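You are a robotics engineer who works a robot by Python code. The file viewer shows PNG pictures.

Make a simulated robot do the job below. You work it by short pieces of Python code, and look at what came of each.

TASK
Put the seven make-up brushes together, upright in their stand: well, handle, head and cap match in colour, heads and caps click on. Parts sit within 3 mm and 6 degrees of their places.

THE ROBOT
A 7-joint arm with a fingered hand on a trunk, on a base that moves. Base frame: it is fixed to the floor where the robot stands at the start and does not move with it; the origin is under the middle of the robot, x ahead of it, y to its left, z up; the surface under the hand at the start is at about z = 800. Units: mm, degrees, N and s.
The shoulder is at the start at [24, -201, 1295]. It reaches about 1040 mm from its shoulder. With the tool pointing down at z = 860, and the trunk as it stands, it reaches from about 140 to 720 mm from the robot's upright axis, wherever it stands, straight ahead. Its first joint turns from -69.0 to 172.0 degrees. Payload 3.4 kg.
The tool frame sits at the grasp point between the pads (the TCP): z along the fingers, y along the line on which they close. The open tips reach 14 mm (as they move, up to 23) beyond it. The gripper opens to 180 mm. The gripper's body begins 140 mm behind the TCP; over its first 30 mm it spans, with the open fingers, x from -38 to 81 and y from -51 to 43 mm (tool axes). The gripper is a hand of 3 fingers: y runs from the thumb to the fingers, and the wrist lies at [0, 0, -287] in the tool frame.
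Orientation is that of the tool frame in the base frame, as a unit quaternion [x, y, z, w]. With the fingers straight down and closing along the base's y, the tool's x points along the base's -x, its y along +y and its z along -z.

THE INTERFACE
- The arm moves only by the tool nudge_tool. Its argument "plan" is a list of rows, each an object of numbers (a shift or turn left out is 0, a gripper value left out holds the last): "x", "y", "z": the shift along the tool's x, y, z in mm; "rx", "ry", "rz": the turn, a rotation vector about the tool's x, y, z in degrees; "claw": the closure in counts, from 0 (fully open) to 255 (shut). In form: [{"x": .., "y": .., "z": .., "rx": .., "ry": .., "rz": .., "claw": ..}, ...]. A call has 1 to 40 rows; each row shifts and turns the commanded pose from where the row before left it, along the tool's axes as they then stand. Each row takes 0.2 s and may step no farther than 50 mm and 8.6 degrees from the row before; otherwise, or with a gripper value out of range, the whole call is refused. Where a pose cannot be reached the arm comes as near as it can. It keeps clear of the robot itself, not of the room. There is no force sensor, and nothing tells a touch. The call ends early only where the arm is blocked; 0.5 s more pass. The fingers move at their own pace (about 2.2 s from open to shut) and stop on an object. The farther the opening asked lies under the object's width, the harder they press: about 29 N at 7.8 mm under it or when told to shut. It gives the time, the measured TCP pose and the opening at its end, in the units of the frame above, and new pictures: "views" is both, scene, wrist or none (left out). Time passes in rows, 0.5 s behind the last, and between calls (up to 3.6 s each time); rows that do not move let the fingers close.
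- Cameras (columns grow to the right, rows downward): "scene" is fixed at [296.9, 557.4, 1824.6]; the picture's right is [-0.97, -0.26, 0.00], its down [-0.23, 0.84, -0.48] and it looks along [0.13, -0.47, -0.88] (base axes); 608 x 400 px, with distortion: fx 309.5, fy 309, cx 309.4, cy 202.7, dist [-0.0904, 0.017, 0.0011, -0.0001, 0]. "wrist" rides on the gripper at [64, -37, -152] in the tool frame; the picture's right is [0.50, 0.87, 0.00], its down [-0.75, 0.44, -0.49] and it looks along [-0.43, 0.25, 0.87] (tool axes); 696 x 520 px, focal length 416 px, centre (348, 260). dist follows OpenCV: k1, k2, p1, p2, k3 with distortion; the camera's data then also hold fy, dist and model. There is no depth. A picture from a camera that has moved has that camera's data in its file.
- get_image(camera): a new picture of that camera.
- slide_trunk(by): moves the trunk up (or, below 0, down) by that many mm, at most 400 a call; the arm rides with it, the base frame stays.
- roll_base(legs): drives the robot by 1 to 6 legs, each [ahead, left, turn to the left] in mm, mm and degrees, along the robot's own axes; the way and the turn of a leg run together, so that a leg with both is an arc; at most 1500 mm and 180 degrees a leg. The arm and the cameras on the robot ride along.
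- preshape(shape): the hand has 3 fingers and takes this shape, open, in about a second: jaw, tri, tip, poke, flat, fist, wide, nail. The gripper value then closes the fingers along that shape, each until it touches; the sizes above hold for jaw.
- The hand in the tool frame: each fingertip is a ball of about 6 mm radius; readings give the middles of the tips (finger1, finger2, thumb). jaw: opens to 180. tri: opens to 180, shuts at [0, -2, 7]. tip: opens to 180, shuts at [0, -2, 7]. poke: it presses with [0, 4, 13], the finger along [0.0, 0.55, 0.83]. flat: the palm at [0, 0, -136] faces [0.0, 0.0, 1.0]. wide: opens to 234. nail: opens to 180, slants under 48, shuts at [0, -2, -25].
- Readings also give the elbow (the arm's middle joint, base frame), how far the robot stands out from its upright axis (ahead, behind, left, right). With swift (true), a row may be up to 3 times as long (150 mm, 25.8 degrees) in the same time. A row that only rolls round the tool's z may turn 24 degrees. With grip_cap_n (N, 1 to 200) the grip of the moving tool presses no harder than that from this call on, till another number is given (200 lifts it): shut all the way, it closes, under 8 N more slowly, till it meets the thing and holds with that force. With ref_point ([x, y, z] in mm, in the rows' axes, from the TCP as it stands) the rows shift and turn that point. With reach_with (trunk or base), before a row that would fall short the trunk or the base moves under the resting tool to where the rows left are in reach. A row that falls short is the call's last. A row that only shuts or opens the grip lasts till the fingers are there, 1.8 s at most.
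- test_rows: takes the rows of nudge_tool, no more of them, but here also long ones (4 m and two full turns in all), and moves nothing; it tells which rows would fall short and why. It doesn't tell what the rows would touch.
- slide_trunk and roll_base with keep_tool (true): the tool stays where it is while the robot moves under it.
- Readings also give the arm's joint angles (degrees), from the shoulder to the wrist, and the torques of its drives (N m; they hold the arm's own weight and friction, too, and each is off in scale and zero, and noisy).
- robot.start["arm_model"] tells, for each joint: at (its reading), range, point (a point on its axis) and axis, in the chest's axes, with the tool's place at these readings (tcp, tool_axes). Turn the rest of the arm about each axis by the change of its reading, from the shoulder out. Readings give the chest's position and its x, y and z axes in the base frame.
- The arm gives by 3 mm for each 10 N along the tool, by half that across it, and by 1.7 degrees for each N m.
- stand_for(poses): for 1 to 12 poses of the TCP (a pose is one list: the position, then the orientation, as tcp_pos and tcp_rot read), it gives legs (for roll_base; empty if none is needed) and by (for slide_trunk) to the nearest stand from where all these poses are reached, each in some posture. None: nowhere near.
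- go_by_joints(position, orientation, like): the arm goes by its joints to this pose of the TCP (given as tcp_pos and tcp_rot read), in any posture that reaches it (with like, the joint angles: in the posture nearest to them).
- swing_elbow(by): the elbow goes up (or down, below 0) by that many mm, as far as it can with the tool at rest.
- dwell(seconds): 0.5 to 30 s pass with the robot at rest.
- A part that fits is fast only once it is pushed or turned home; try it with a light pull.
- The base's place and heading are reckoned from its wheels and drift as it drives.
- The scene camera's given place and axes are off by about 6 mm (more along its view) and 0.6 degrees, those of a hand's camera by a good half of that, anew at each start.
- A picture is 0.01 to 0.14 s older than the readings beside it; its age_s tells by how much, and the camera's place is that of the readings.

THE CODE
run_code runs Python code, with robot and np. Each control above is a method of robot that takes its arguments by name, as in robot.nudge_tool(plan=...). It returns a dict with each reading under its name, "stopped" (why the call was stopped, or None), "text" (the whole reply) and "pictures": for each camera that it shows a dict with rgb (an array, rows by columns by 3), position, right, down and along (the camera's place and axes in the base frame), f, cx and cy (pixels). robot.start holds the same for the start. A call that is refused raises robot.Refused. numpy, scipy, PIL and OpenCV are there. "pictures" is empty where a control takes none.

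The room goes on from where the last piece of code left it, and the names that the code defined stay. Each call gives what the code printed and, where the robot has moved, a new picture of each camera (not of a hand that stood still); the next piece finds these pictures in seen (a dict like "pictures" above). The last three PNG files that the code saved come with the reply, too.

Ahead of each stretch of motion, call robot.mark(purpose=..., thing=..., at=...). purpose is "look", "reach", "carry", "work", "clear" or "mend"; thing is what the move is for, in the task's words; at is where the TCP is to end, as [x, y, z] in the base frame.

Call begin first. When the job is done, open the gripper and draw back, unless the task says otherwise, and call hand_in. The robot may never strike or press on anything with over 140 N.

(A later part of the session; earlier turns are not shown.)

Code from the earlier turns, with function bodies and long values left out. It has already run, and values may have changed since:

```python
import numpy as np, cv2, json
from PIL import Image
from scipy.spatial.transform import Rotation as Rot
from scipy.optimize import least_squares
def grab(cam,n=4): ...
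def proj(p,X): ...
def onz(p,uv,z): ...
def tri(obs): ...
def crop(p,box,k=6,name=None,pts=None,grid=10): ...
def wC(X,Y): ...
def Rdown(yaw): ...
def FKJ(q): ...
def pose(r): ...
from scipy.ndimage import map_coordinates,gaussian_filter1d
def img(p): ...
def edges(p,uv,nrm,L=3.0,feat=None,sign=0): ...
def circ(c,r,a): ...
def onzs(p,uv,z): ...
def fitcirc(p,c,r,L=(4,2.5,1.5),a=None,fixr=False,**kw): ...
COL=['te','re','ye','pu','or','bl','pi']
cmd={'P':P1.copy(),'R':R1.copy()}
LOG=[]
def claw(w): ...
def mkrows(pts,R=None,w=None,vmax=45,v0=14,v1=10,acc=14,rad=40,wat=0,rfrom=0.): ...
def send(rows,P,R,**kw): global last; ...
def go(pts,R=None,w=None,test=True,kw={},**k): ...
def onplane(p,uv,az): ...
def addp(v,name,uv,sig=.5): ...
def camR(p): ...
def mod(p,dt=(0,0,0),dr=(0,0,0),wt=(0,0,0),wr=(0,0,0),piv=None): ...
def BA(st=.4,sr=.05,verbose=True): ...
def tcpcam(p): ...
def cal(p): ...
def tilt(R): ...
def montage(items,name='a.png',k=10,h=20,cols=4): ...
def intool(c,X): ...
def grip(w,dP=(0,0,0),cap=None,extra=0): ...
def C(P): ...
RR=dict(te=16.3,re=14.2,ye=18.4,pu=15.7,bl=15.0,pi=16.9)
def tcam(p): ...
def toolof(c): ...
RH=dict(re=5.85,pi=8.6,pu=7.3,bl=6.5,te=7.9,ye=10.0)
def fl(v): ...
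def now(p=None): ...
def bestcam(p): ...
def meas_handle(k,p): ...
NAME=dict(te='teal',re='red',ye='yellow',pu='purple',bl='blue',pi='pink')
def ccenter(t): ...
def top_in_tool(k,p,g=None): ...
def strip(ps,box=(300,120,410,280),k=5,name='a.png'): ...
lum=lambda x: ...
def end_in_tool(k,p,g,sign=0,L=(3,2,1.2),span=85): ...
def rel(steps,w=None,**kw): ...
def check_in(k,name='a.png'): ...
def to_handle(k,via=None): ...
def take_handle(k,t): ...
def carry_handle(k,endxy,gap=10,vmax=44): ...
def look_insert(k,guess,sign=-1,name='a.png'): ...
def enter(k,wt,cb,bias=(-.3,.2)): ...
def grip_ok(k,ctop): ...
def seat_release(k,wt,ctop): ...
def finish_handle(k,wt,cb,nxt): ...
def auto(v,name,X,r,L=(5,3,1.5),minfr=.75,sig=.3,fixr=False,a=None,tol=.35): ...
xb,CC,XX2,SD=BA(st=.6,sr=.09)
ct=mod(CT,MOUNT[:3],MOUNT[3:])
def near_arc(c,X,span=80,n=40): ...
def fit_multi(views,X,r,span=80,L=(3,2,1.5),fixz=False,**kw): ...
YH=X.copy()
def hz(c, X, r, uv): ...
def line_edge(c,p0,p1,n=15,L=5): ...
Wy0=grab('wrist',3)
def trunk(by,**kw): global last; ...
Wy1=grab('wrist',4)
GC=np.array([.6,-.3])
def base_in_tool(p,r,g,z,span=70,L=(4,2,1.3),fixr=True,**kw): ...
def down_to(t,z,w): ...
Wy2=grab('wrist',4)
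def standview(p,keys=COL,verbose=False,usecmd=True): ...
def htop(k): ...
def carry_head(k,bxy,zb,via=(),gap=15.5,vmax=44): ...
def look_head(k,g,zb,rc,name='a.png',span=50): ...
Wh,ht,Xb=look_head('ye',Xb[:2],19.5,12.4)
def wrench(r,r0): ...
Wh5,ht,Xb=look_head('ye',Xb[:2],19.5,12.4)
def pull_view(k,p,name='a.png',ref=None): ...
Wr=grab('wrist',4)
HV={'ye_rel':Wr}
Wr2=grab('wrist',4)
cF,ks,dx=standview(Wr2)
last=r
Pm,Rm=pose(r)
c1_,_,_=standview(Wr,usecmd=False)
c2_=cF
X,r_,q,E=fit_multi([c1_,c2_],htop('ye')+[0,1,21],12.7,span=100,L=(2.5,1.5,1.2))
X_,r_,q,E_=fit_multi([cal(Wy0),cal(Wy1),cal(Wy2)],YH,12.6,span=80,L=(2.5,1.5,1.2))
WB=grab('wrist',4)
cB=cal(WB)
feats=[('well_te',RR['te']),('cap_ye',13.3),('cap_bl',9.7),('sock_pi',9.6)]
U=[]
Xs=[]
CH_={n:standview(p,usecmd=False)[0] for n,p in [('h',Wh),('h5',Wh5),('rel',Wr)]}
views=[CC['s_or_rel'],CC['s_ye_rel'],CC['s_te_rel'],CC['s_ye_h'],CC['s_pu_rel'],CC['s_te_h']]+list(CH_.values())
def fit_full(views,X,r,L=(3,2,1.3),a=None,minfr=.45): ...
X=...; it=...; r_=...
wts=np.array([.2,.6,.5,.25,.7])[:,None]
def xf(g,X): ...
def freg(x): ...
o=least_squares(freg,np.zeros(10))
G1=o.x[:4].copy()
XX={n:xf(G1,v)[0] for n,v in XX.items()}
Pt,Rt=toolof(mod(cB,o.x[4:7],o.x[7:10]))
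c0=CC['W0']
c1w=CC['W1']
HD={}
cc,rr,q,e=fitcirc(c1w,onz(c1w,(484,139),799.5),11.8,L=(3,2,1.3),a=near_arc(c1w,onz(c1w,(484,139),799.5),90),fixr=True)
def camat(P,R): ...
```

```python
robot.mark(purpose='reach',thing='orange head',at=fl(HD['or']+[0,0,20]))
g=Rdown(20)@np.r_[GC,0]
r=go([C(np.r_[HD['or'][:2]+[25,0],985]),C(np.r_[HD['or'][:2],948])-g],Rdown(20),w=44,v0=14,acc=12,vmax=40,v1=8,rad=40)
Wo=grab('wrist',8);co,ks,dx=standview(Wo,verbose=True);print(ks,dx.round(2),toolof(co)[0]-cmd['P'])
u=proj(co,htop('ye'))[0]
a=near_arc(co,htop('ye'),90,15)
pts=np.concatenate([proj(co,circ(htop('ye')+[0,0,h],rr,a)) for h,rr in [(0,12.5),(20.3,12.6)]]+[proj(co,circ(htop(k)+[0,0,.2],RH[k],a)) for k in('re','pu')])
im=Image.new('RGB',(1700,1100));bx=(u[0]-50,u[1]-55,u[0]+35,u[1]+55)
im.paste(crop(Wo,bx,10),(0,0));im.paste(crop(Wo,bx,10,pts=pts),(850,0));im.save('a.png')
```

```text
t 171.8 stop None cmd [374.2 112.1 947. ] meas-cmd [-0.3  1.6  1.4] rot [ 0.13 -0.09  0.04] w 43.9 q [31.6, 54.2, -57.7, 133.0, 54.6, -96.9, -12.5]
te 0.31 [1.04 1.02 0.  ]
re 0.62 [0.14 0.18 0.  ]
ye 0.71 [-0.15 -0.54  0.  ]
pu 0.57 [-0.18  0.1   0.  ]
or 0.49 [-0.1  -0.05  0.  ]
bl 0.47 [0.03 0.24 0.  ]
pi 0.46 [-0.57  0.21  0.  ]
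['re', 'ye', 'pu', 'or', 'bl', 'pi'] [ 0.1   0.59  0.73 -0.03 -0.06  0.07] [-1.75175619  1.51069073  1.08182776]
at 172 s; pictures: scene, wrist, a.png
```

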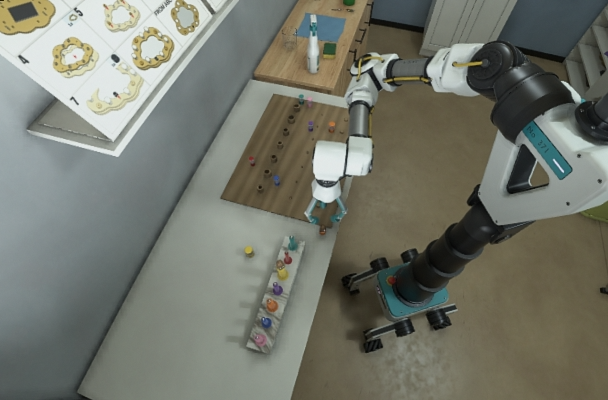

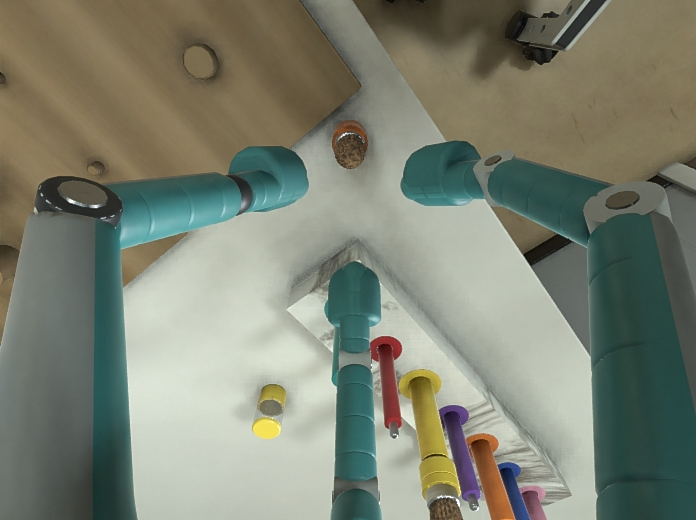

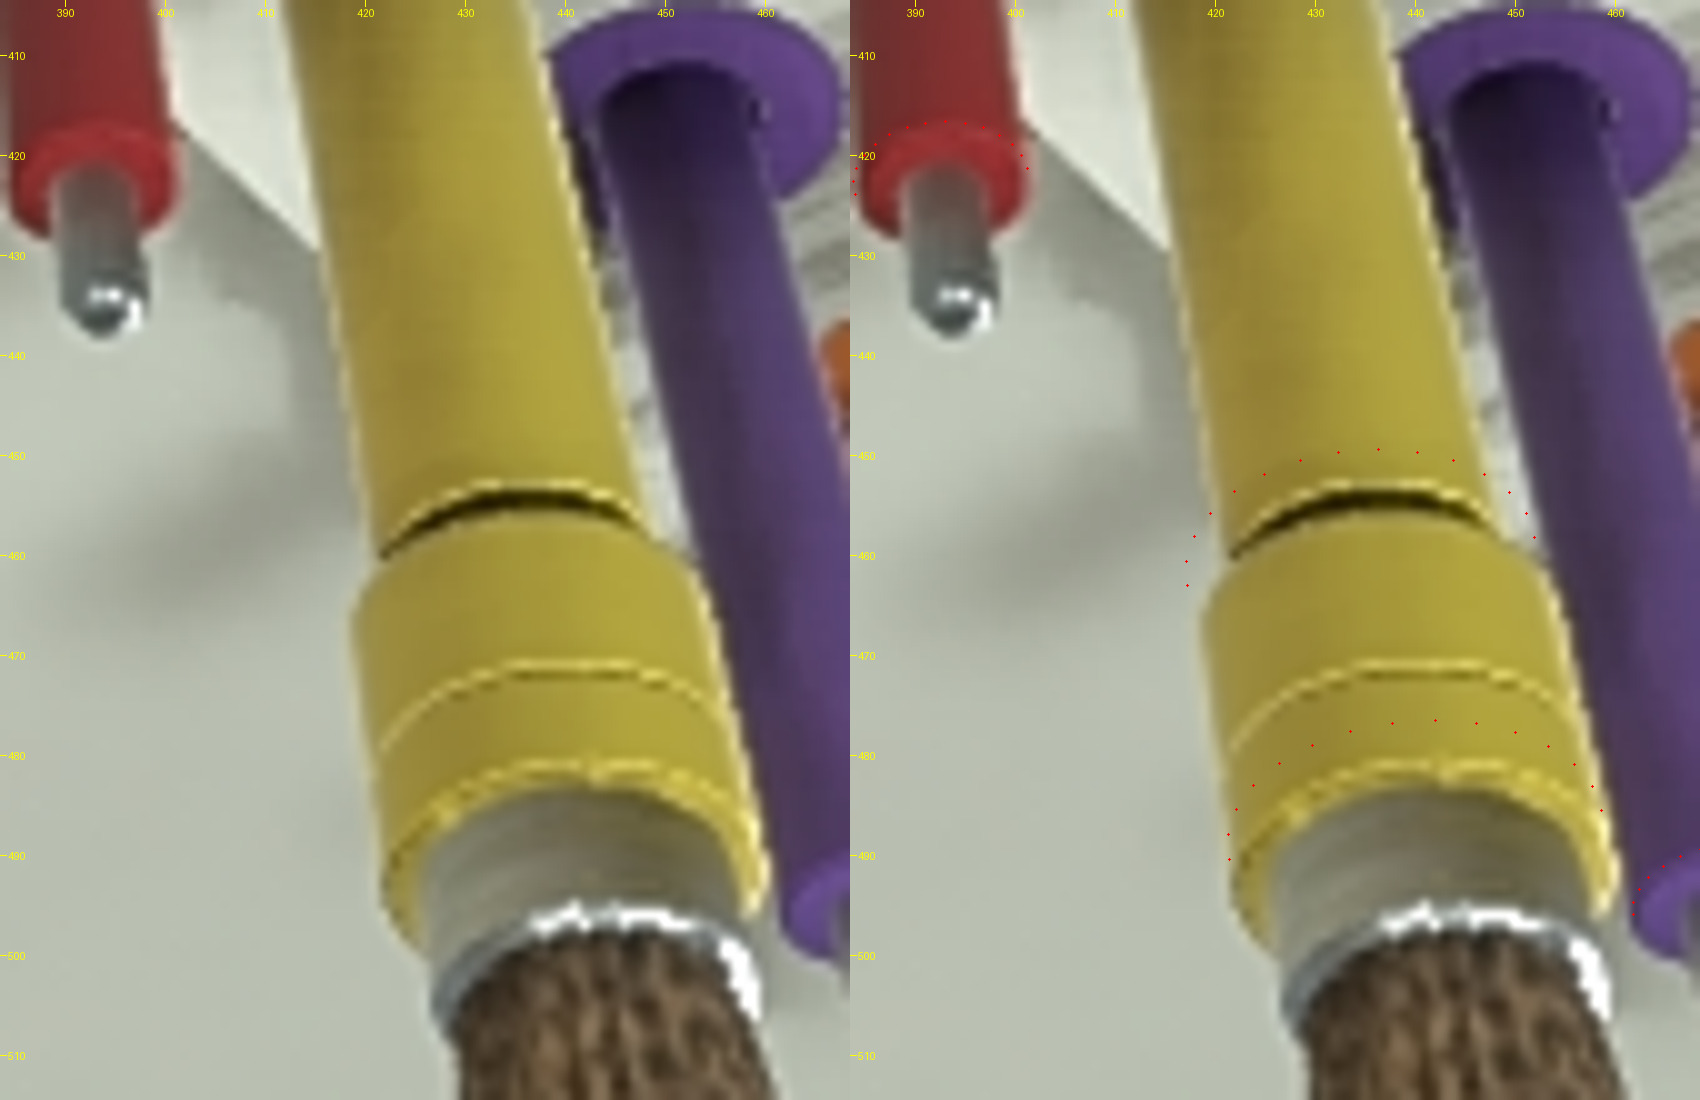

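```python
print([hz(co,htop('ye').copy(),rr,uv) for rr,uv in [(10.1,(436,452.8)),(12.5,(437,455.6)),(12.6,(440,471)),(12.6,(441.5,480.6)),(10.7,(442,483.2)),(10.7,(444,495))]])
c=cal(Wo);X,r_,q,E=fit_multi([c],HD['or'],11.8,fixz=True,span=85,L=(5,3,1.5));print(X,r_,q);Xo=X
t=intool(c,X);print(t)
OFF=np.array([-1.2,.3,1.2])
ZB=32.3
Pt,Rt=toolof(c);tg=cmd['P']+(X-Rdown(30)@np.r_[GC,ZB]-Pt)
rows,P,R=mkrows([tg+[0,0,60],tg],Rdown(30),vmax=30,v0=14,v1=4,acc=8,rad=25)
rows[-1]['claw']=claw(36);rows+=[{'x':0.}]
print(robot.test_rows(plan=rows)['text'][:100])
r=send(rows,P,R,grip_cap_n=6)
Wo2=grab('wrist',4);c2=cal(Wo2);print('by pose',intool(c2,X),toolof(c2)[0]-cmd['P'])
X2,r2,q,E=fit_multi([c,c2],X,11.8,span=80,L=(3,2,1.3));print('base 2 views',X2,r2,intool(c2,X2))
X3,r3,q,E3=fit_multi([c,c2],X+[0,0,20.3],12,span=100,L=(3,2,1.3));print('shoulder',X3,r3,intool(c2,X3))
crop(Wo2,(295,140,415,285),7,'a.png',pts=np.r_[E[1],E3[1]])
```

```text
[np.float64(1.2), np.float64(5.1), np.float64(16.6), np.float64(23.3), np.float64(23.9), np.float64(31.8)]
[372.12874557 110.6757329  800.13592416] 11.70103195474246 0.10154442253703966
[  0.5126947   -2.43242983 148.24843126]
every row is in reach
fingertips at the last pose, as now bent (base frame): [[345.0, 112.0, 826.0],
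t 173.8 stop None cmd [374.9 110.4 831. ] meas-cmd [-2.   1.7  3.1] rot [ 0.17 -0.19 -0.09] w 35.2 q [25.9, 50.8, -65.3, 120.1, 43.5, -84.0, -26.7]
by pose [ 2.7941459   1.94480233 32.04061861] [ 0.54153753 -0.09152733  1.13329447]
base 2 views [370.6549582  108.6922467  812.38687454] 11.471054545636031 [ 5.03434546  0.97541023 19.78362726]
shoulder [371.54040633 109.57197656 825.66267152] 11.787702518818405 [3.79730633 1.30657122 6.51091861]
at 174 s; pictures: scene, wrist, a.png
```

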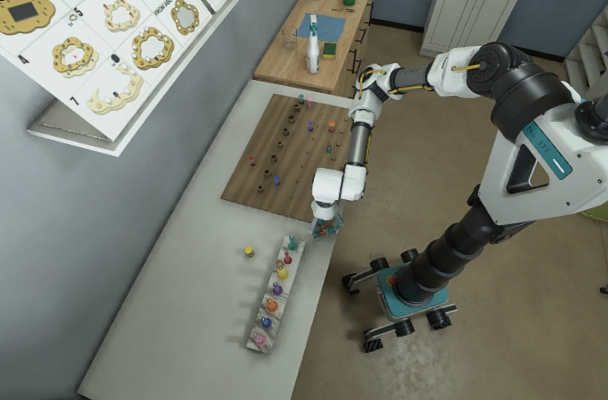

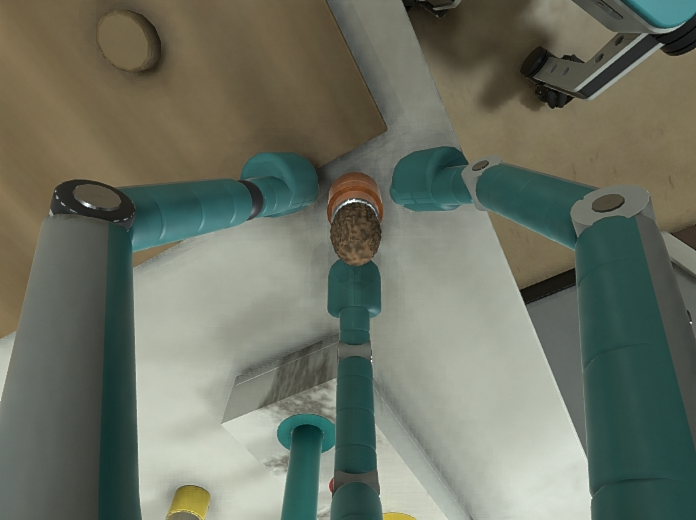

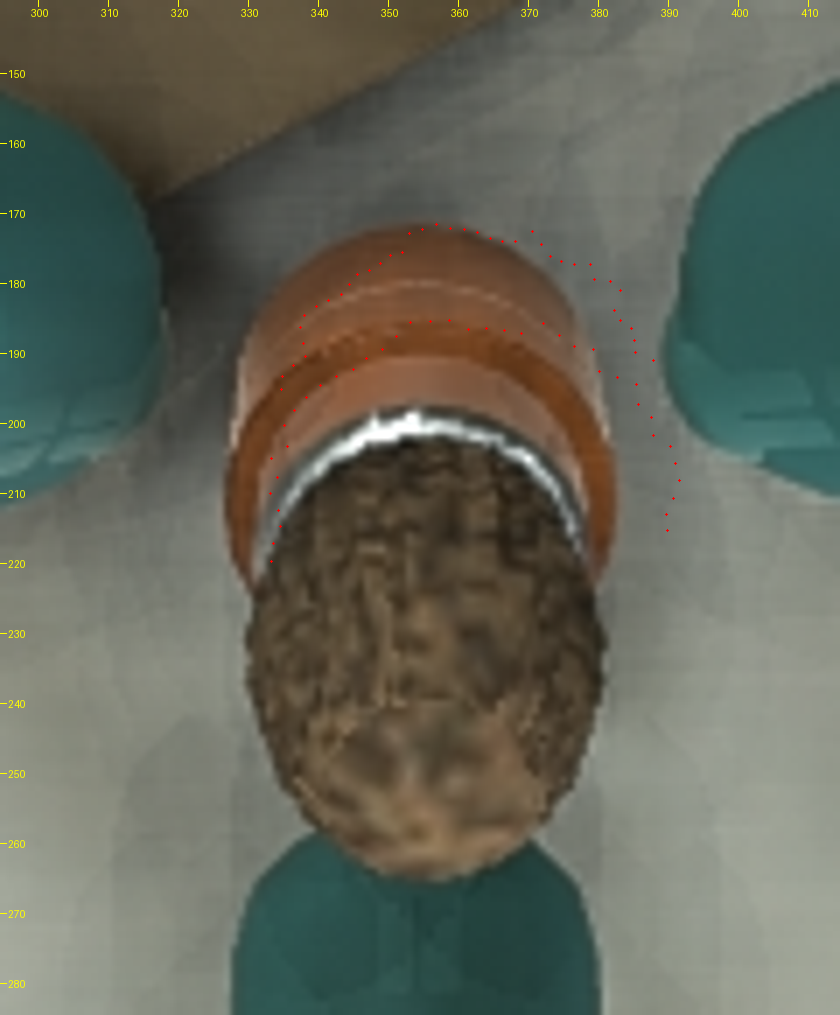

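```python
def head_in_tool(p,rc,zb,g=GC,show=True,span=80,name='a.png'):
    Xb,rb,q,e=base_in_tool(p,rc-.15,g,zb,span=span,L=(5,3,1.3))
    Xs,rs,q2,e2=base_in_tool(p,rc,Xb[:2],zb-20.3,span=115,L=(2.5,2,1.3),fixr=False)
    print('base',Xb.round(2),round(q,2),'shoulder',Xs.round(2),'r',round(rs,2),round(q2,2))
    if show:crop(p,(295,140,415,285),6,name,pts=np.r_[e,e2])
    return Xb,Xs,rs
head_in_tool(Wy2,12.65,17.8)
Xb,Xs,rs=head_in_tool(Wo2,11.9,32.)
# height check from the tray corner and the stand corner seen in both views
print(tri([(cal(Wo),(360.6,86.8)),(cal(Wo2),(387,128.5))]),XX['tray4'])
```

```text
base [ 0.38 -0.99 17.8 ] 0.07 shoulder [ 0.56 -1.46 -2.5 ] r 12.58 0.13
base [ 0.45 -0.21 32.  ] 0.1 shoulder [ 0.78 -0.36 11.7 ] r 11.89 0.07
(array([346.85979418,  90.96479173, 796.30563867]), [array([-1. ,  1.3]), array([ 1.8, -1.7])]) [344.88916245  89.38181753 807.83941053]
at 174 s; pictures: a.png
```

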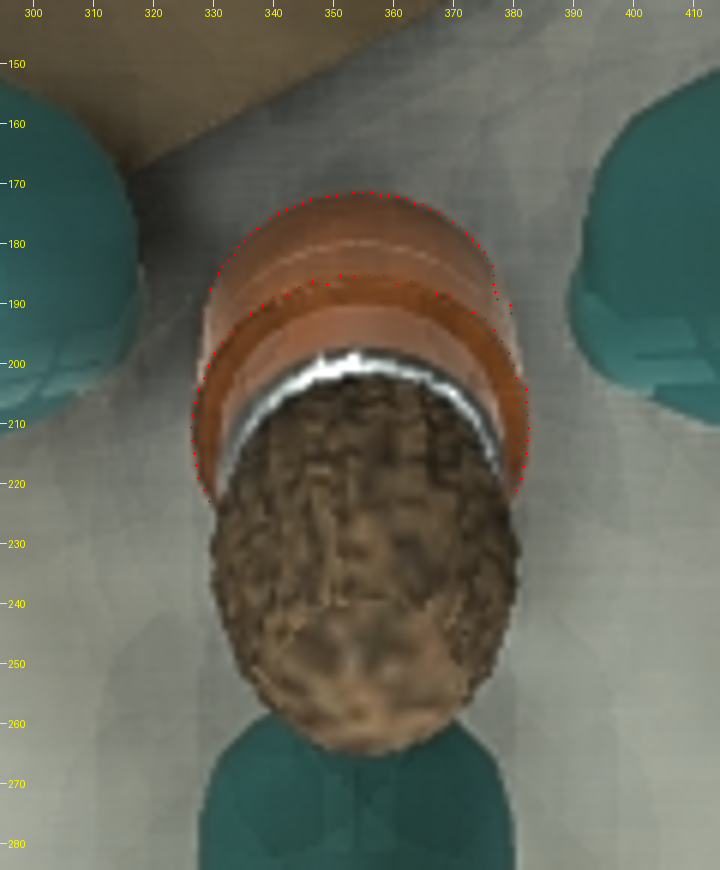

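```python
r=grip(12,cap=6,extra=2);print(ccenter(r['fingertips']))
Wo3=grab('wrist',4);Xb,Xs,rs=head_in_tool(Wo3,11.9,32.,span=50)
strip([Wo2,Wo3],(295,140,415,285),6)
```

```text
t 175.4 stop None cmd [374.9 110.4 831. ] meas-cmd [-1.9  2.1  2.9] rot [ 0.06 -0.22 -0.09] w 17.0 q [25.9, 50.8, -65.3, 120.0, 43.5, -84.1, -26.7]
tips [[11.8, 7.0, 6.6], [-11.9, 7.8, 6.3], [-0.6, -13.9, 6.3]]
(array([-0.3,  0. ]), np.float64(14.0))
base [ 1.58 -0.32 32.  ] 0.06 shoulder [ 2.88 -0.8  11.7 ] r 11.22 0.18
at 175 s; pictures: scene, wrist, a.png
```

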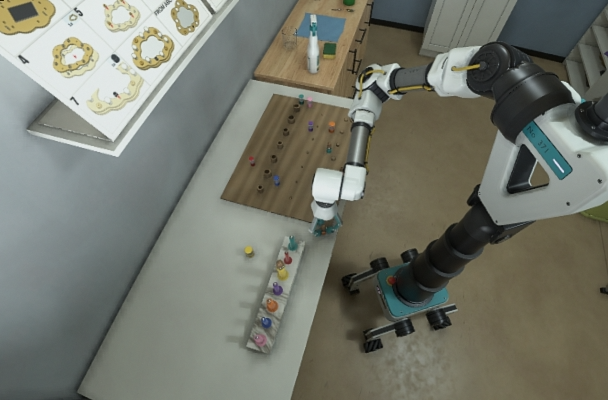

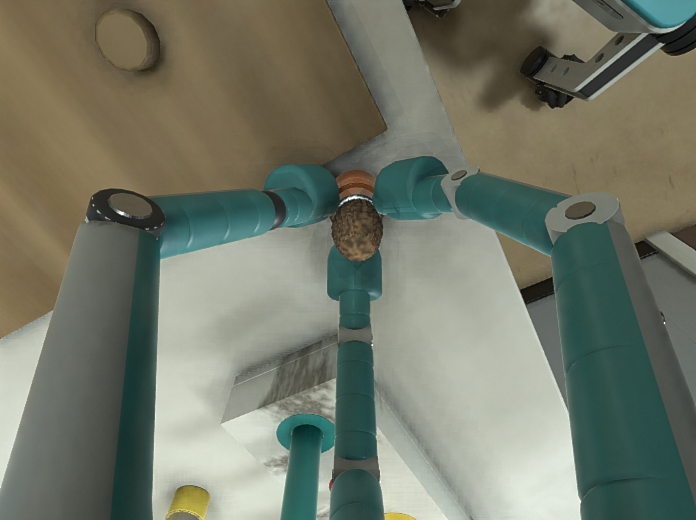

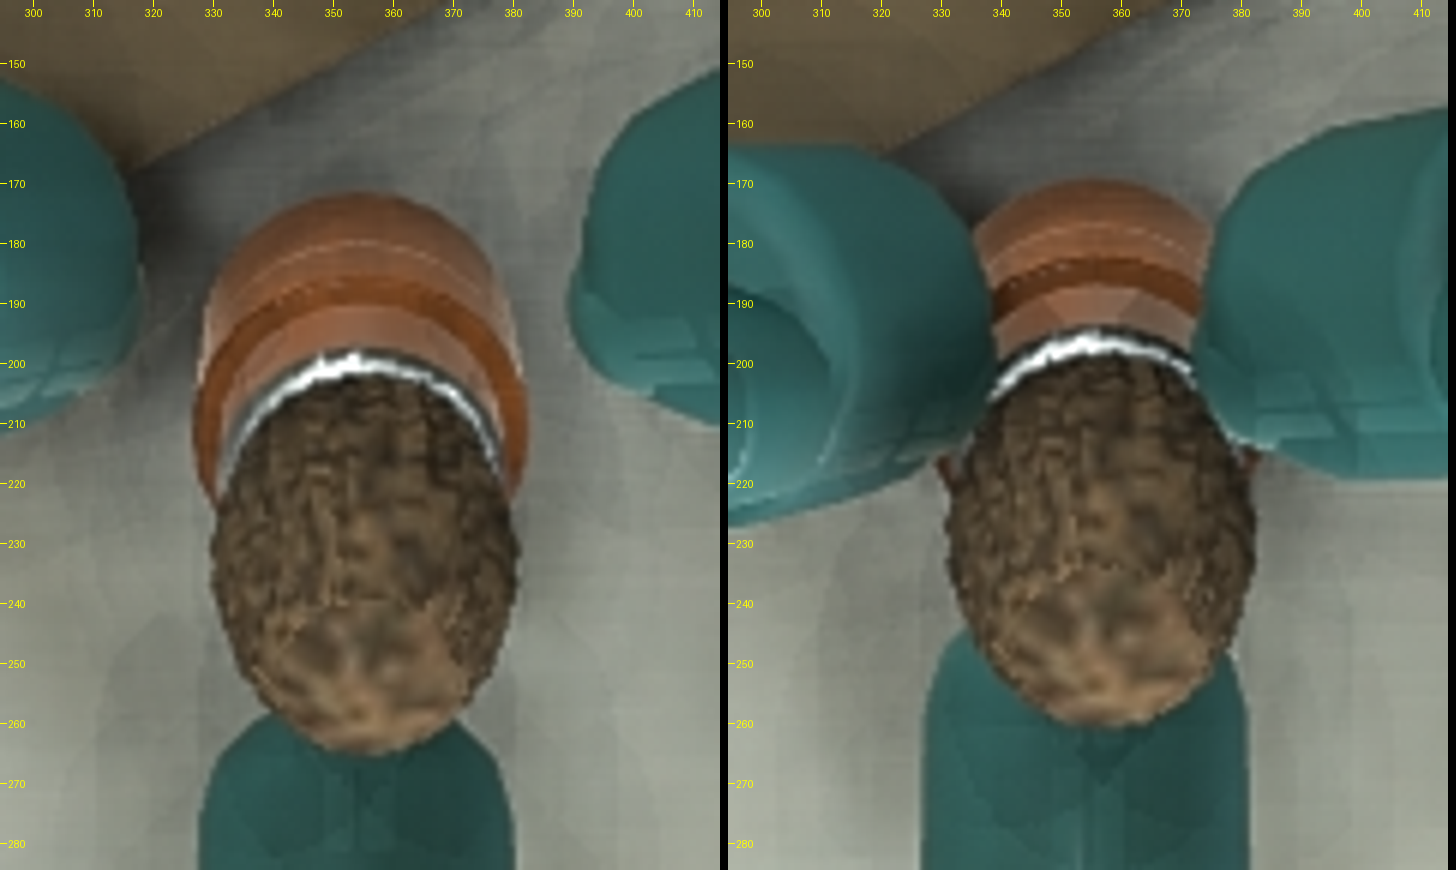

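```python
def htop(k): return XX['well_'+k]*[1,1,0]+[0,0,np.mean([XX['well_'+j][2] for j in COL])+74.0]
def carry_head(k,bxy,zb,via=(),gap=15.5,vmax=44,rad=None):
    h=htop(k);robot.mark(purpose='carry',thing=NAME[k]+' head',at=fl(h+[0,0,zb]))
    tg=C(h-cmd['R']@np.r_[bxy,zb+gap])
    pts=[C(v) for v in via]+[tg+[0,0,38],tg]
    return go(pts,v0=8,acc=9,vmax=vmax,v1=5,rad=rad or [50]*(len(pts)-2)+[28])
p0=now()
r=carry_head('or',Xb[:2],32.,via=[[p0[0],p0[1],915],[388,370,995]])
Wh,ht,Xb=look_head('or',Xb[:2],32.,11.75)
Xt,rr,q,e=base_in_tool(Wh,RH['or'],ht[:2],ht[2],span=45,L=(2.5,1.5,1.2));print('top edge',Xt.round(2),q)
strip([Wo3,Wh],(295,130,415,285),5,'b.png');r0=last
```

```text
t 179.1 stop None cmd [462.5 412.4 956.7] meas-cmd [-2.1  2.1  1.8] rot [ 0.06 -0.22 -0.09] w 17.4 q [60.2, 12.9, -71.4, 79.4, 59.0, -94.5, -29.2]
wells ['pu', 'or', 'pi'] tool-cmd [-1.18  0.78  1.58] tilt [0.09 0.17] handle top in tool [ 1.98 -0.81 47.87] base [ 2.63 -1.04 32.  ] 0.22 diff [-0.65  0.23 15.87] [[12.7, 8.2, 7.2], [-11.9, 7.8, 6.3], [-0.6, -13.9, 6.3]]
top edge [ 1.72 -0.17 47.87] 0.07537642108008757
at 179 s; pictures: scene, wrist, a.png, b.png
```

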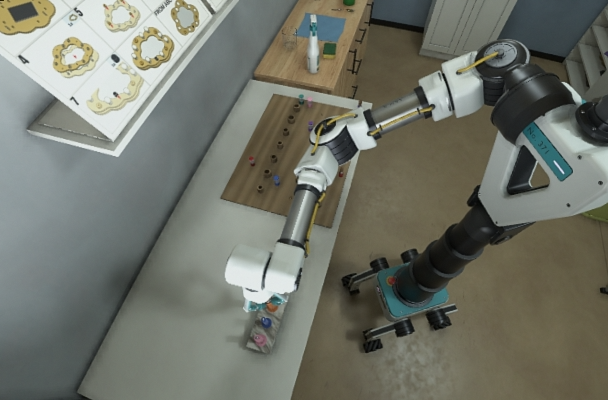

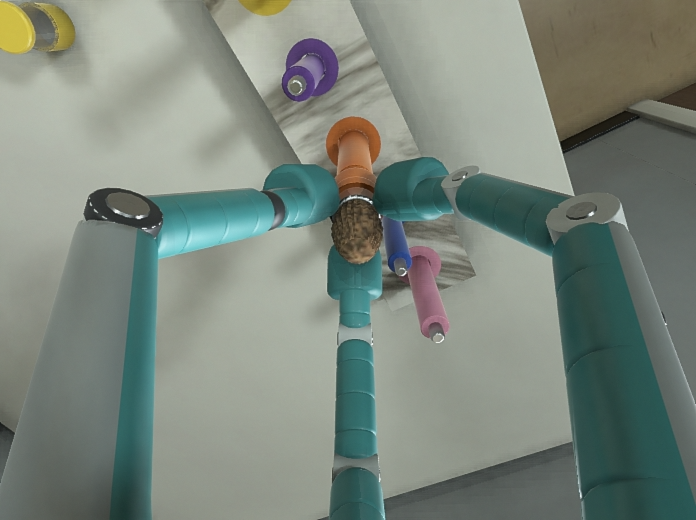

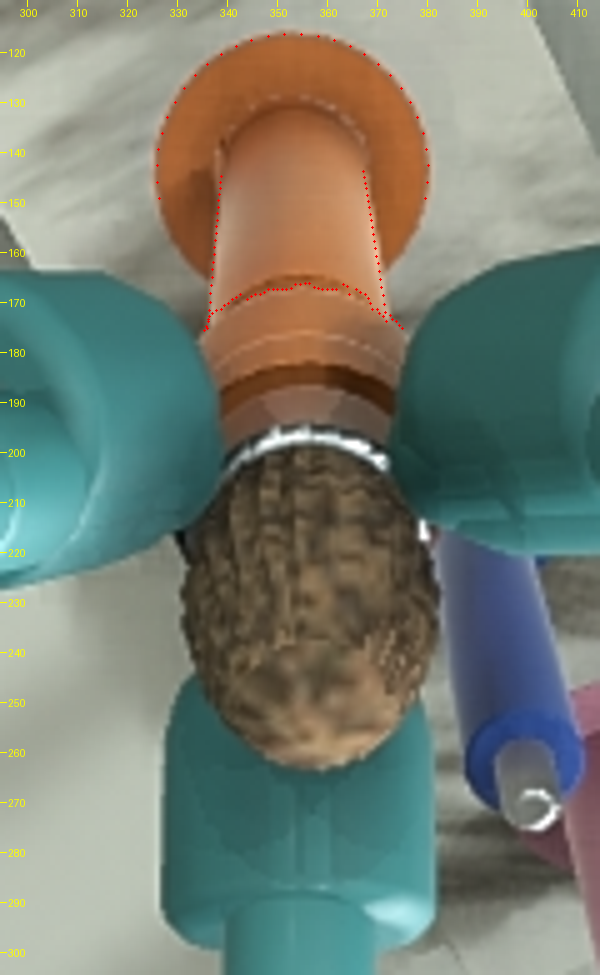

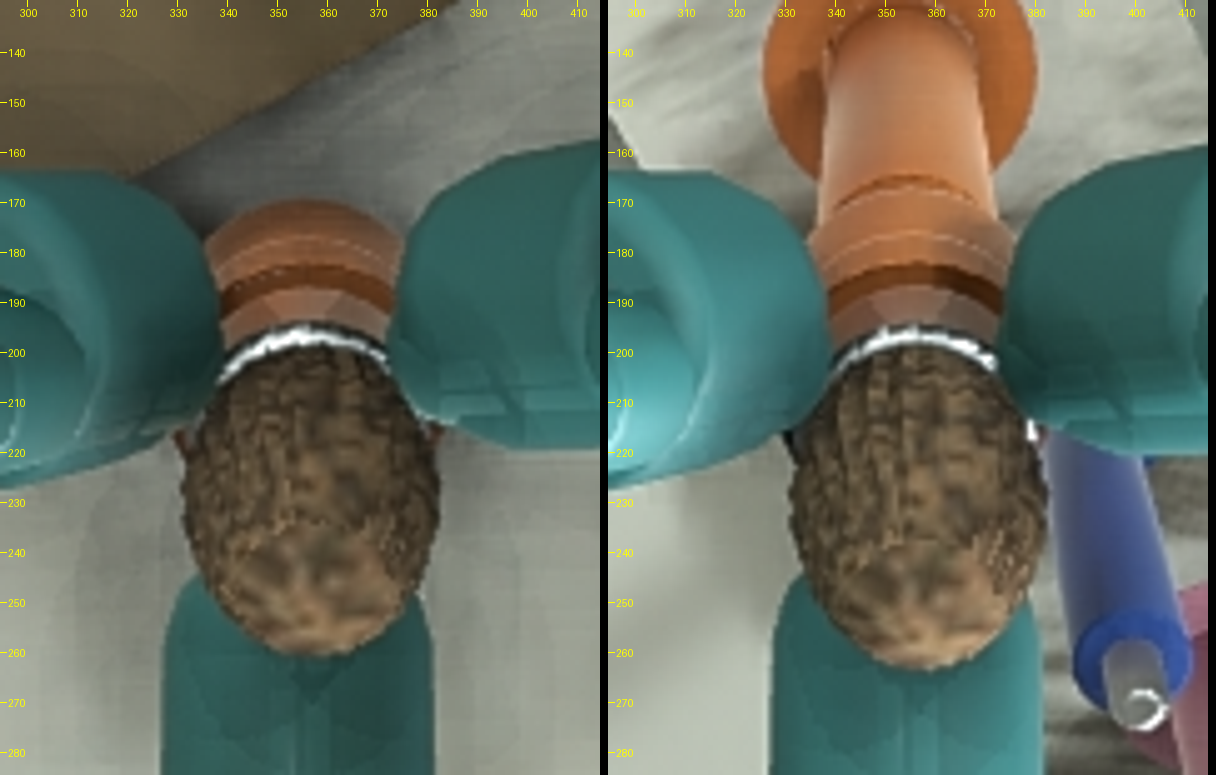

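```python
def apex(p,v0,sign,L=4,u=(349,361),feat=lum):
    uv=np.stack([np.linspace(*u,7),np.full(7,v0)],1);e,w=edges(p,uv,np.tile([0.,1.],(7,1)),L,feat=feat,sign=sign);return round(float(np.median(e[:,1])),1)
PR=[]
def press_look(k,tag=''):
    p=grab('wrist',4);c,ks,dx=standview(p);Pt,Rt=toolof(c);ht=intool(c,htop(k));PR.append(p)
    print(tag,'top in tool',ht.round(2),'give',(Pt-cmd['P']).round(2),'F',wrench(last,r0),'w',last['gripper_width'],'tips',ccenter(last['fingertips']),np.array(last['fingertips'])[:,2],len(ks))
    return p,ht
d=(ht+Xt)/2-(Xb+[-.3,.2,0]);print(d)
r=rel([[d[0],d[1],3],[0,0,3],[0,0,3],[0,0,2],[0,0,1.5]]);press_look('or','on stud')
robot.mark(purpose='work',thing='orange head',at=fl(htop('or')+[0,0,31]))
r=grip(7,cap=18,extra=1);press_look('or','firm')
r=rel([[0,0,2],[0,0,2],[0,0,1.5]]);press_look('or','+5.5')
strip([Wh]+PR,(305,130,405,285),4)
```

```text
[-0.47875895  0.35488077 15.86957322]
t 180.5 stop None cmd [462.7 412.9 944.2] meas-cmd [-1.6  3.2  5. ] rot [ 0.2  -0.3  -0.09] w 18.2 q [59.7, 12.5, -71.8, 78.2, 58.4, -93.3, -29.7]
on stud top in tool [ 2.63 -1.43 37.86] give [-1.18  1.06  4.08] F [-0.3 -1.1  4.4] w 18.2 tips (array([1.2, 0.3]), np.float64(14.3)) [7.3 6.9 6.3] 3
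t 181.1 stop None cmd [462.7 412.9 944.2] meas-cmd [-1.9  2.2  4.1] rot [ 0.17 -0.19 -0.09] w 18.4 q [59.6, 12.5, -71.8, 78.2, 58.4, -93.3, -29.7]
tips [[13.6, 7.5, 7.3], [-9.0, 6.0, 5.7], [-0.3, -11.8, 6.0]]
firm top in tool [ 2.51 -1.41 37.02] give [-1.33  1.05  3.23] F [-0.1 -0.7  3.2] w 18.4 tips (array([2.7, 0.7]), np.float64(12.8)) [7.3 5.7 6. ] 3
t 181.9 stop None cmd [462.7 412.9 938.7] meas-cmd [-2.8  2.8  6.3] rot [ 0.2  -0.3  -0.09] w 18.7 q [59.5, 12.4, -71.9, 77.8, 58.2, -93.0, -29.9]
+5.5 top in tool [ 3.09 -1.56 35.16] give [-0.85  1.46  6.88] F [-0.4 -1.9  8.9] w 18.7 tips (array([2.5, 0.6]), np.float64(12.7)) [6.  5.7 6. ] 3
at 182 s; pictures: scene, wrist, a.png
```

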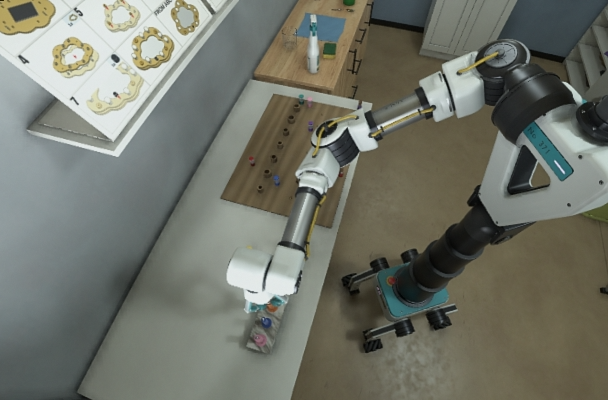

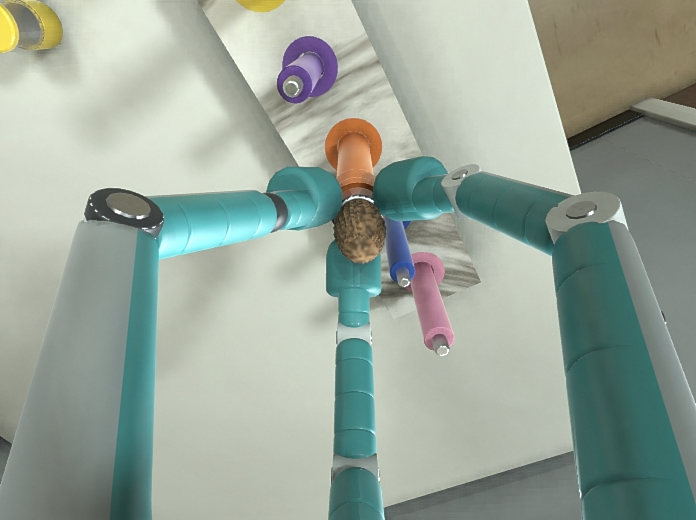

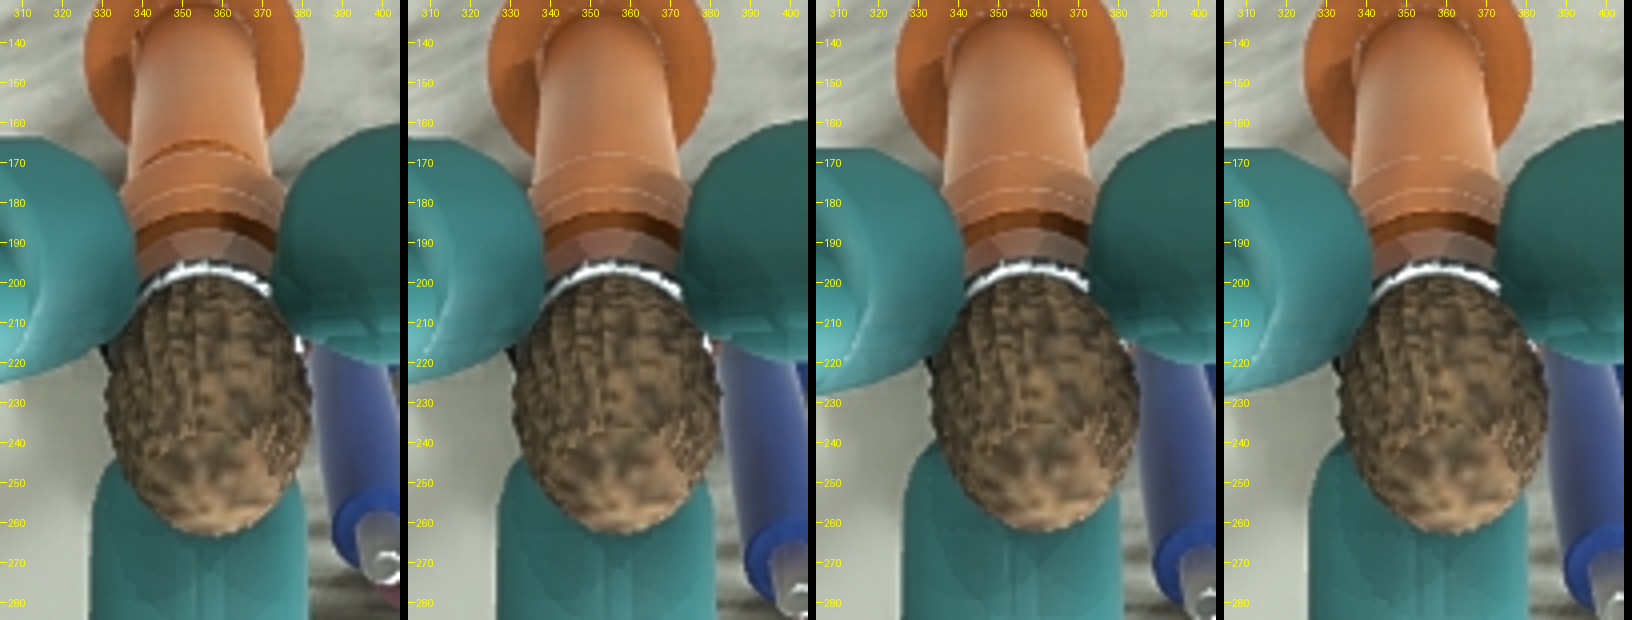

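```python
r=rel([[0,0,1.5],[0,0,1.5]]);press_look('or','+8.5')
r=rel([[0,0,1.5],[0,0,1.5]]);press_look('or','+11.5')
strip(PR[-4:],(305,130,405,285),4)
```

```text
t 183.0 stop None cmd [462.7 412.9 935.7] meas-cmd [-1.9  2.2  6. ] rot [ 0.2  -0.3  -0.09] w 18.8 q [59.3, 12.3, -72.0, 77.4, 58.0, -92.6, -30.0]
+8.5 top in tool [ 2.95 -1.65 31.29] give [-1.01  1.47  6.01] F [ 0.1 -0.6  8.1] w 18.8 tips (array([2.5, 0.6]), np.float64(12.7)) [6.  5.7 6. ] 3
t 183.6 stop None cmd [462.7 412.9 932.7] meas-cmd [-1.4  2.7  8.7] rot [ 0.2  -0.3   0.13] w 18.8 q [59.2, 12.2, -72.1, 77.3, 57.9, -92.5, -30.1]
+11.5 top in tool [ 2.77 -1.66 30.07] give [-1.19  1.36  7.79] F [-0.3 -1.8 10.8] w 18.8 tips (array([2.5, 0.6]), np.float64(12.7)) [6.  5.7 6. ] 2
at 184 s; pictures: scene, wrist, a.png
```

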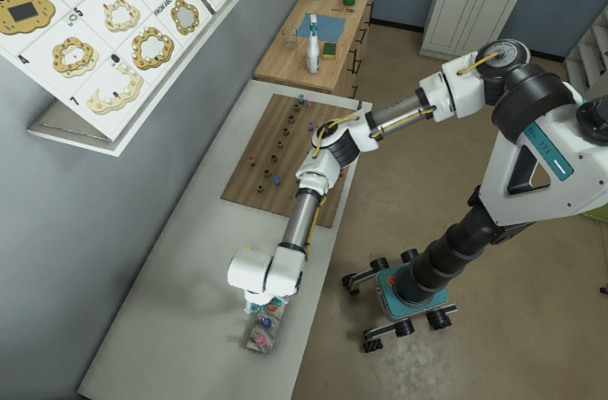

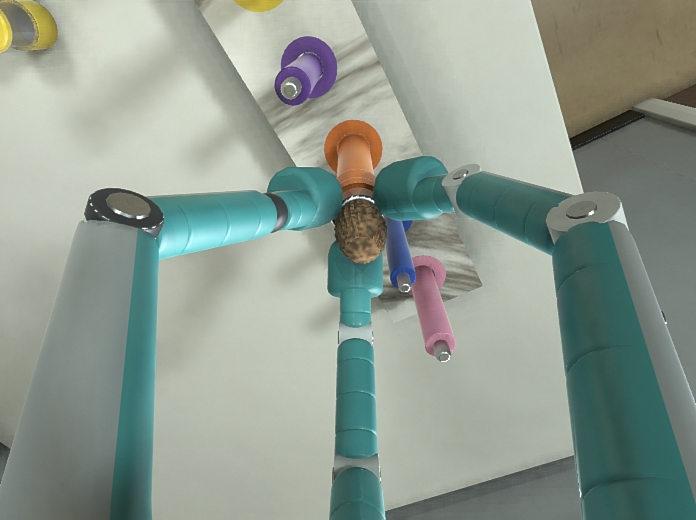

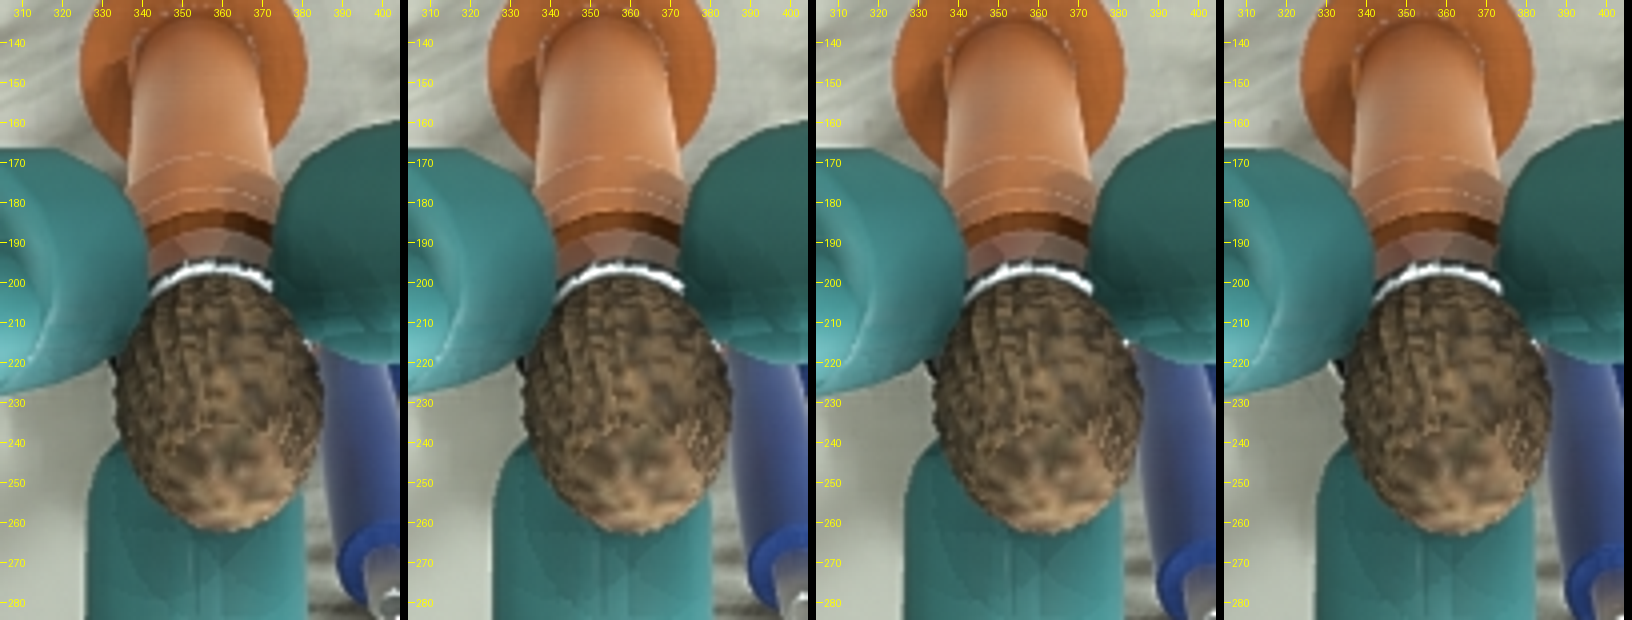

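```python
def reg(pa,pb,center,rad):
    A=img(pa).mean(2);B=img(pb).mean(2)
    from scipy.ndimage import gaussian_filter
    A=gaussian_filter(A,.7)-gaussian_filter(A,4);B=gaussian_filter(B,.7)-gaussian_filter(B,4)
    yy,xx=np.mgrid[-rad[1]:rad[1]+1,-rad[0]:rad[0]+1];m=(xx/rad[0])**2+(yy/rad[1])**2<=1;x=xx[m];y=yy[m]
    a=map_coordinates(A,[y+center[1],x+center[0]],order=3);a=a/a.std()
    def f(v):
        b=map_coordinates(B,[center[1]+v[1]+y*(1+v[3])+x*v[4],center[0]+v[0]+x*(1+v[2])+y*v[5]],order=3,prefilter=True);return b/b.std()-a
    best=min(((np.sum(f([dx,dy,0,0,0,0])**2),dx,dy) for dx in range(-6,7,1) for dy in range(-8,9,1)))
    o=least_squares(f,[best[1],best[2],0,0,0,0],x_scale=[1,1,.02,.02,.02,.02],loss='soft_l1');return o.x,np.sqrt(np.mean(o.fun**2))
for p in [Wo2,Wo3]+PR:
    x,e=reg(Wh,p,(356,232),(22,27));print(x[:2].round(2),'scale u,v %',(x[2:4]*100).round(2),'dz by u-scale',round(-x[2]*143,1),round(e,2))
```

```text
[-1.57  2.09] scale u,v % [-1.22 -2.07] dz by u-scale 1.7 0.37
[-0.17 -2.82] scale u,v % [ 0.21 -3.11] dz by u-scale -0.3 0.42
[ 0.   -0.88] scale u,v % [ 1.12 -0.43] dz by u-scale -1.6 0.18
[ 3.27 -1.51] scale u,v % [ 2.15 -0.59] dz by u-scale -3.1 0.3
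[ 3.53 -1.19] scale u,v % [ 2.37 -0.21] dz by u-scale -3.4 0.31
[ 4.33 -1.17] scale u,v % [ 2.27 -0.38] dz by u-scale -3.2 0.3
[ 4.5  -0.88] scale u,v % [ 2.19 -0.1 ] dz by u-scale -3.1 0.3
at 184 s; pictures: none, as the robot has not moved
```

```python
r=rel([[0,0,1.5],[0,0,1.5]]);press_look('or','+14.5')
x,e=reg(Wh,PR[-1],(356,232),(22,27));print(x[:2].round(2),(x[2:4]*100).round(2))
for P_,R_,r_ in LOG[-7:]:
    q=np.array(r_['joint angles']);print(P_[2].round(1),r_['tcp_pos'][2],(np.array(r_['chest axes']).T@FKJ(q)[0]+r_['chest position'])[2].round(1),r_['joint torques'],r_['chest position'])
```

```text
t 184.1 stop None cmd [462.7 412.9 929.7] meas-cmd [-1.3  2.8 11.4] rot [ 0.31 -0.27  0.13] w 18.7 q [59.2, 12.2, -72.1, 77.1, 57.9, -92.4, -30.2]
+14.5 top in tool [ 2.94 -1.61 29.97] give [-1.02  1.36 10.69] F [-0.3 -2.2 14.6] w 18.7 tips (array([2.5, 0.6]), np.float64(12.7)) [6.  5.7 6. ] 3
[ 4.43 -0.62] [2.31 0.12]
956.7 958.5 959.6 [22.92, -1.2, 8.45, 5.54, -0.88, 0.05, 0.02] [-66.0, 98.8, 1416.2]
944.2 949.2 949.6 [20.79, -1.49, 7.34, 4.35, -0.55, 0.07, -0.07] [-66.3, 99.5, 1415.8]
944.2 948.3 948.4 [21.33, -1.48, 7.68, 4.67, -0.58, 0.03, -0.04] [-66.2, 99.6, 1415.7]
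938.7 945.0 946.4 [18.45, -1.58, 5.94, 3.56, -0.37, 0.16, -0.06] [-66.8, 99.1, 1415.8]
935.7 941.7 943.7 [18.24, -0.89, 6.02, 4.03, -0.34, 0.09, 0.0] [-67.2, 97.9, 1416.5]
932.7 941.4 942.2 [17.22, -1.35, 5.46, 3.26, -0.24, 0.16, -0.08] [-67.3, 97.8, 1416.5]
929.7 941.1 942.7 [14.98, -1.16, 4.36, 2.77, -0.06, 0.31, -0.06] [-66.1, 96.5, 1417.3]
at 184 s; pictures: scene, wrist
```

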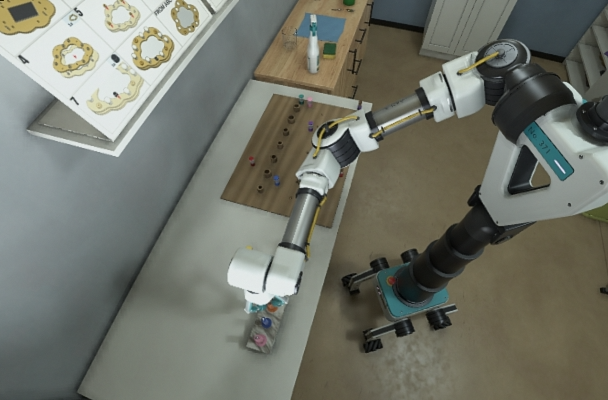

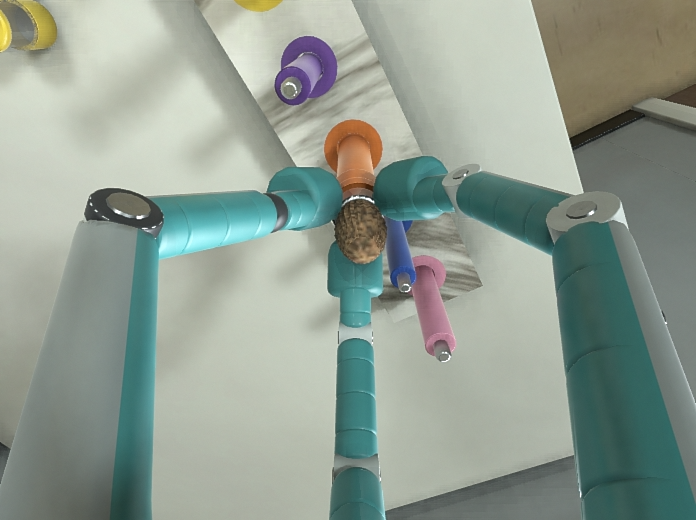

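```python
RCOL={k:RH[k]+2.55 for k in COL}
def shoulder(k,p,h=20.3,show='a.png'):
    c,ks,dx=standview(p);Xs,rs,q,e=fitcirc(c,htop(k)+[0,0,h],RCOL[k],L=(5,3,1.3),a=np.radians(240+np.linspace(-110,110,50)))
    d=(Xs-htop(k))[:2];lon=d@[.5,.866];lat=d@[-.866,.5];v=c['position']-Xs;tn=np.hypot(*v[:2])/v[2]
    print(k,ks,'lat',round(lat,2),'lon',round(lon,2),'r',round(rs,2),'model r',RCOL[k],'excess height if upright',round((lon-.4)/tn,1),'q',round(q,2))
    if show:crop(p,(295,120,415,305),5,show,pts=e)
    return c
def unload_release(k,what,up,w):
    robot.mark(purpose='clear',thing=NAME[k]+' '+what,at=fl(now()+[0,0,up+50]))
    rows=[{'z':-up*.55},{'z':-up*.45},{'claw':claw(w)}]
    return send(rows,cmd['P']+[0,0,up],cmd['R'],grip_cap_n=6)
r=unload_release('or','head',8.5,36)
HV['or_rel']=grab('wrist',4);shoulder('or',HV['or_rel'],show='b.png')
robot.mark(purpose='mend',thing='yellow head',at=fl(htop('ye')+[0,0,35]))
OFF=np.array([-1.2,.9,1.4])
g=cmd['R']@np.r_[GC,0];tg=C(htop('ye')+[0,0,35.3])-g;p0=cmd['P']
r=go([[p0[0],p0[1],1008],[tg[0],tg[1],1008],tg],w=38,v0=12,acc=10,vmax=36,v1=4,rad=22,wat=2)
HV['ye_2']=grab('wrist',4);c=shoulder('ye',HV['ye_2']);ht=intool(c,htop('ye'));print(ht,toolof(c)[0]-cmd['P'])
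head_in_tool(HV['ye_2'],RCOL['ye'],ht[2]-3.2,show=False)
```

```text
t 185.6 stop None cmd [462.7 412.9 938.2] meas-cmd [-2.5  1.2  2.3] rot [ 0.17 -0.19  0.02] w 36.9 q [59.7, 12.6, -73.0, 77.8, 58.8, -92.2, -29.5]
or ['pu', 'or', 'bl', 'pi'] lat 0.27 lon 0.18 r 12.09 model r 11.899999999999999 excess height if upright -0.5 q 0.06
t 188.1 stop None cmd [459.1 307.  944.3] meas-cmd [-1.6  2.7  2.8] rot [ 0.17 -0.19  0.02] w 38.4 q [54.6, 28.3, -70.3, 98.4, 59.3, -95.2, -26.3]
ye ['re', 'ye', 'pu', 'or', 'bl', 'pi'] lat 0.12 lon 1.41 r 12.99 model r 12.649999999999999 excess height if upright 2.4 q 0.06
[ 0.62192439 -0.61814416 35.29317757] [-1.35196474  1.14467244  1.39423062]
base [-0.    0.12 32.09] 0.15 shoulder [ 0.59 -0.51 11.79] r 12.75 0.06
at 188 s; pictures: scene, wrist, b.png, a.png
```

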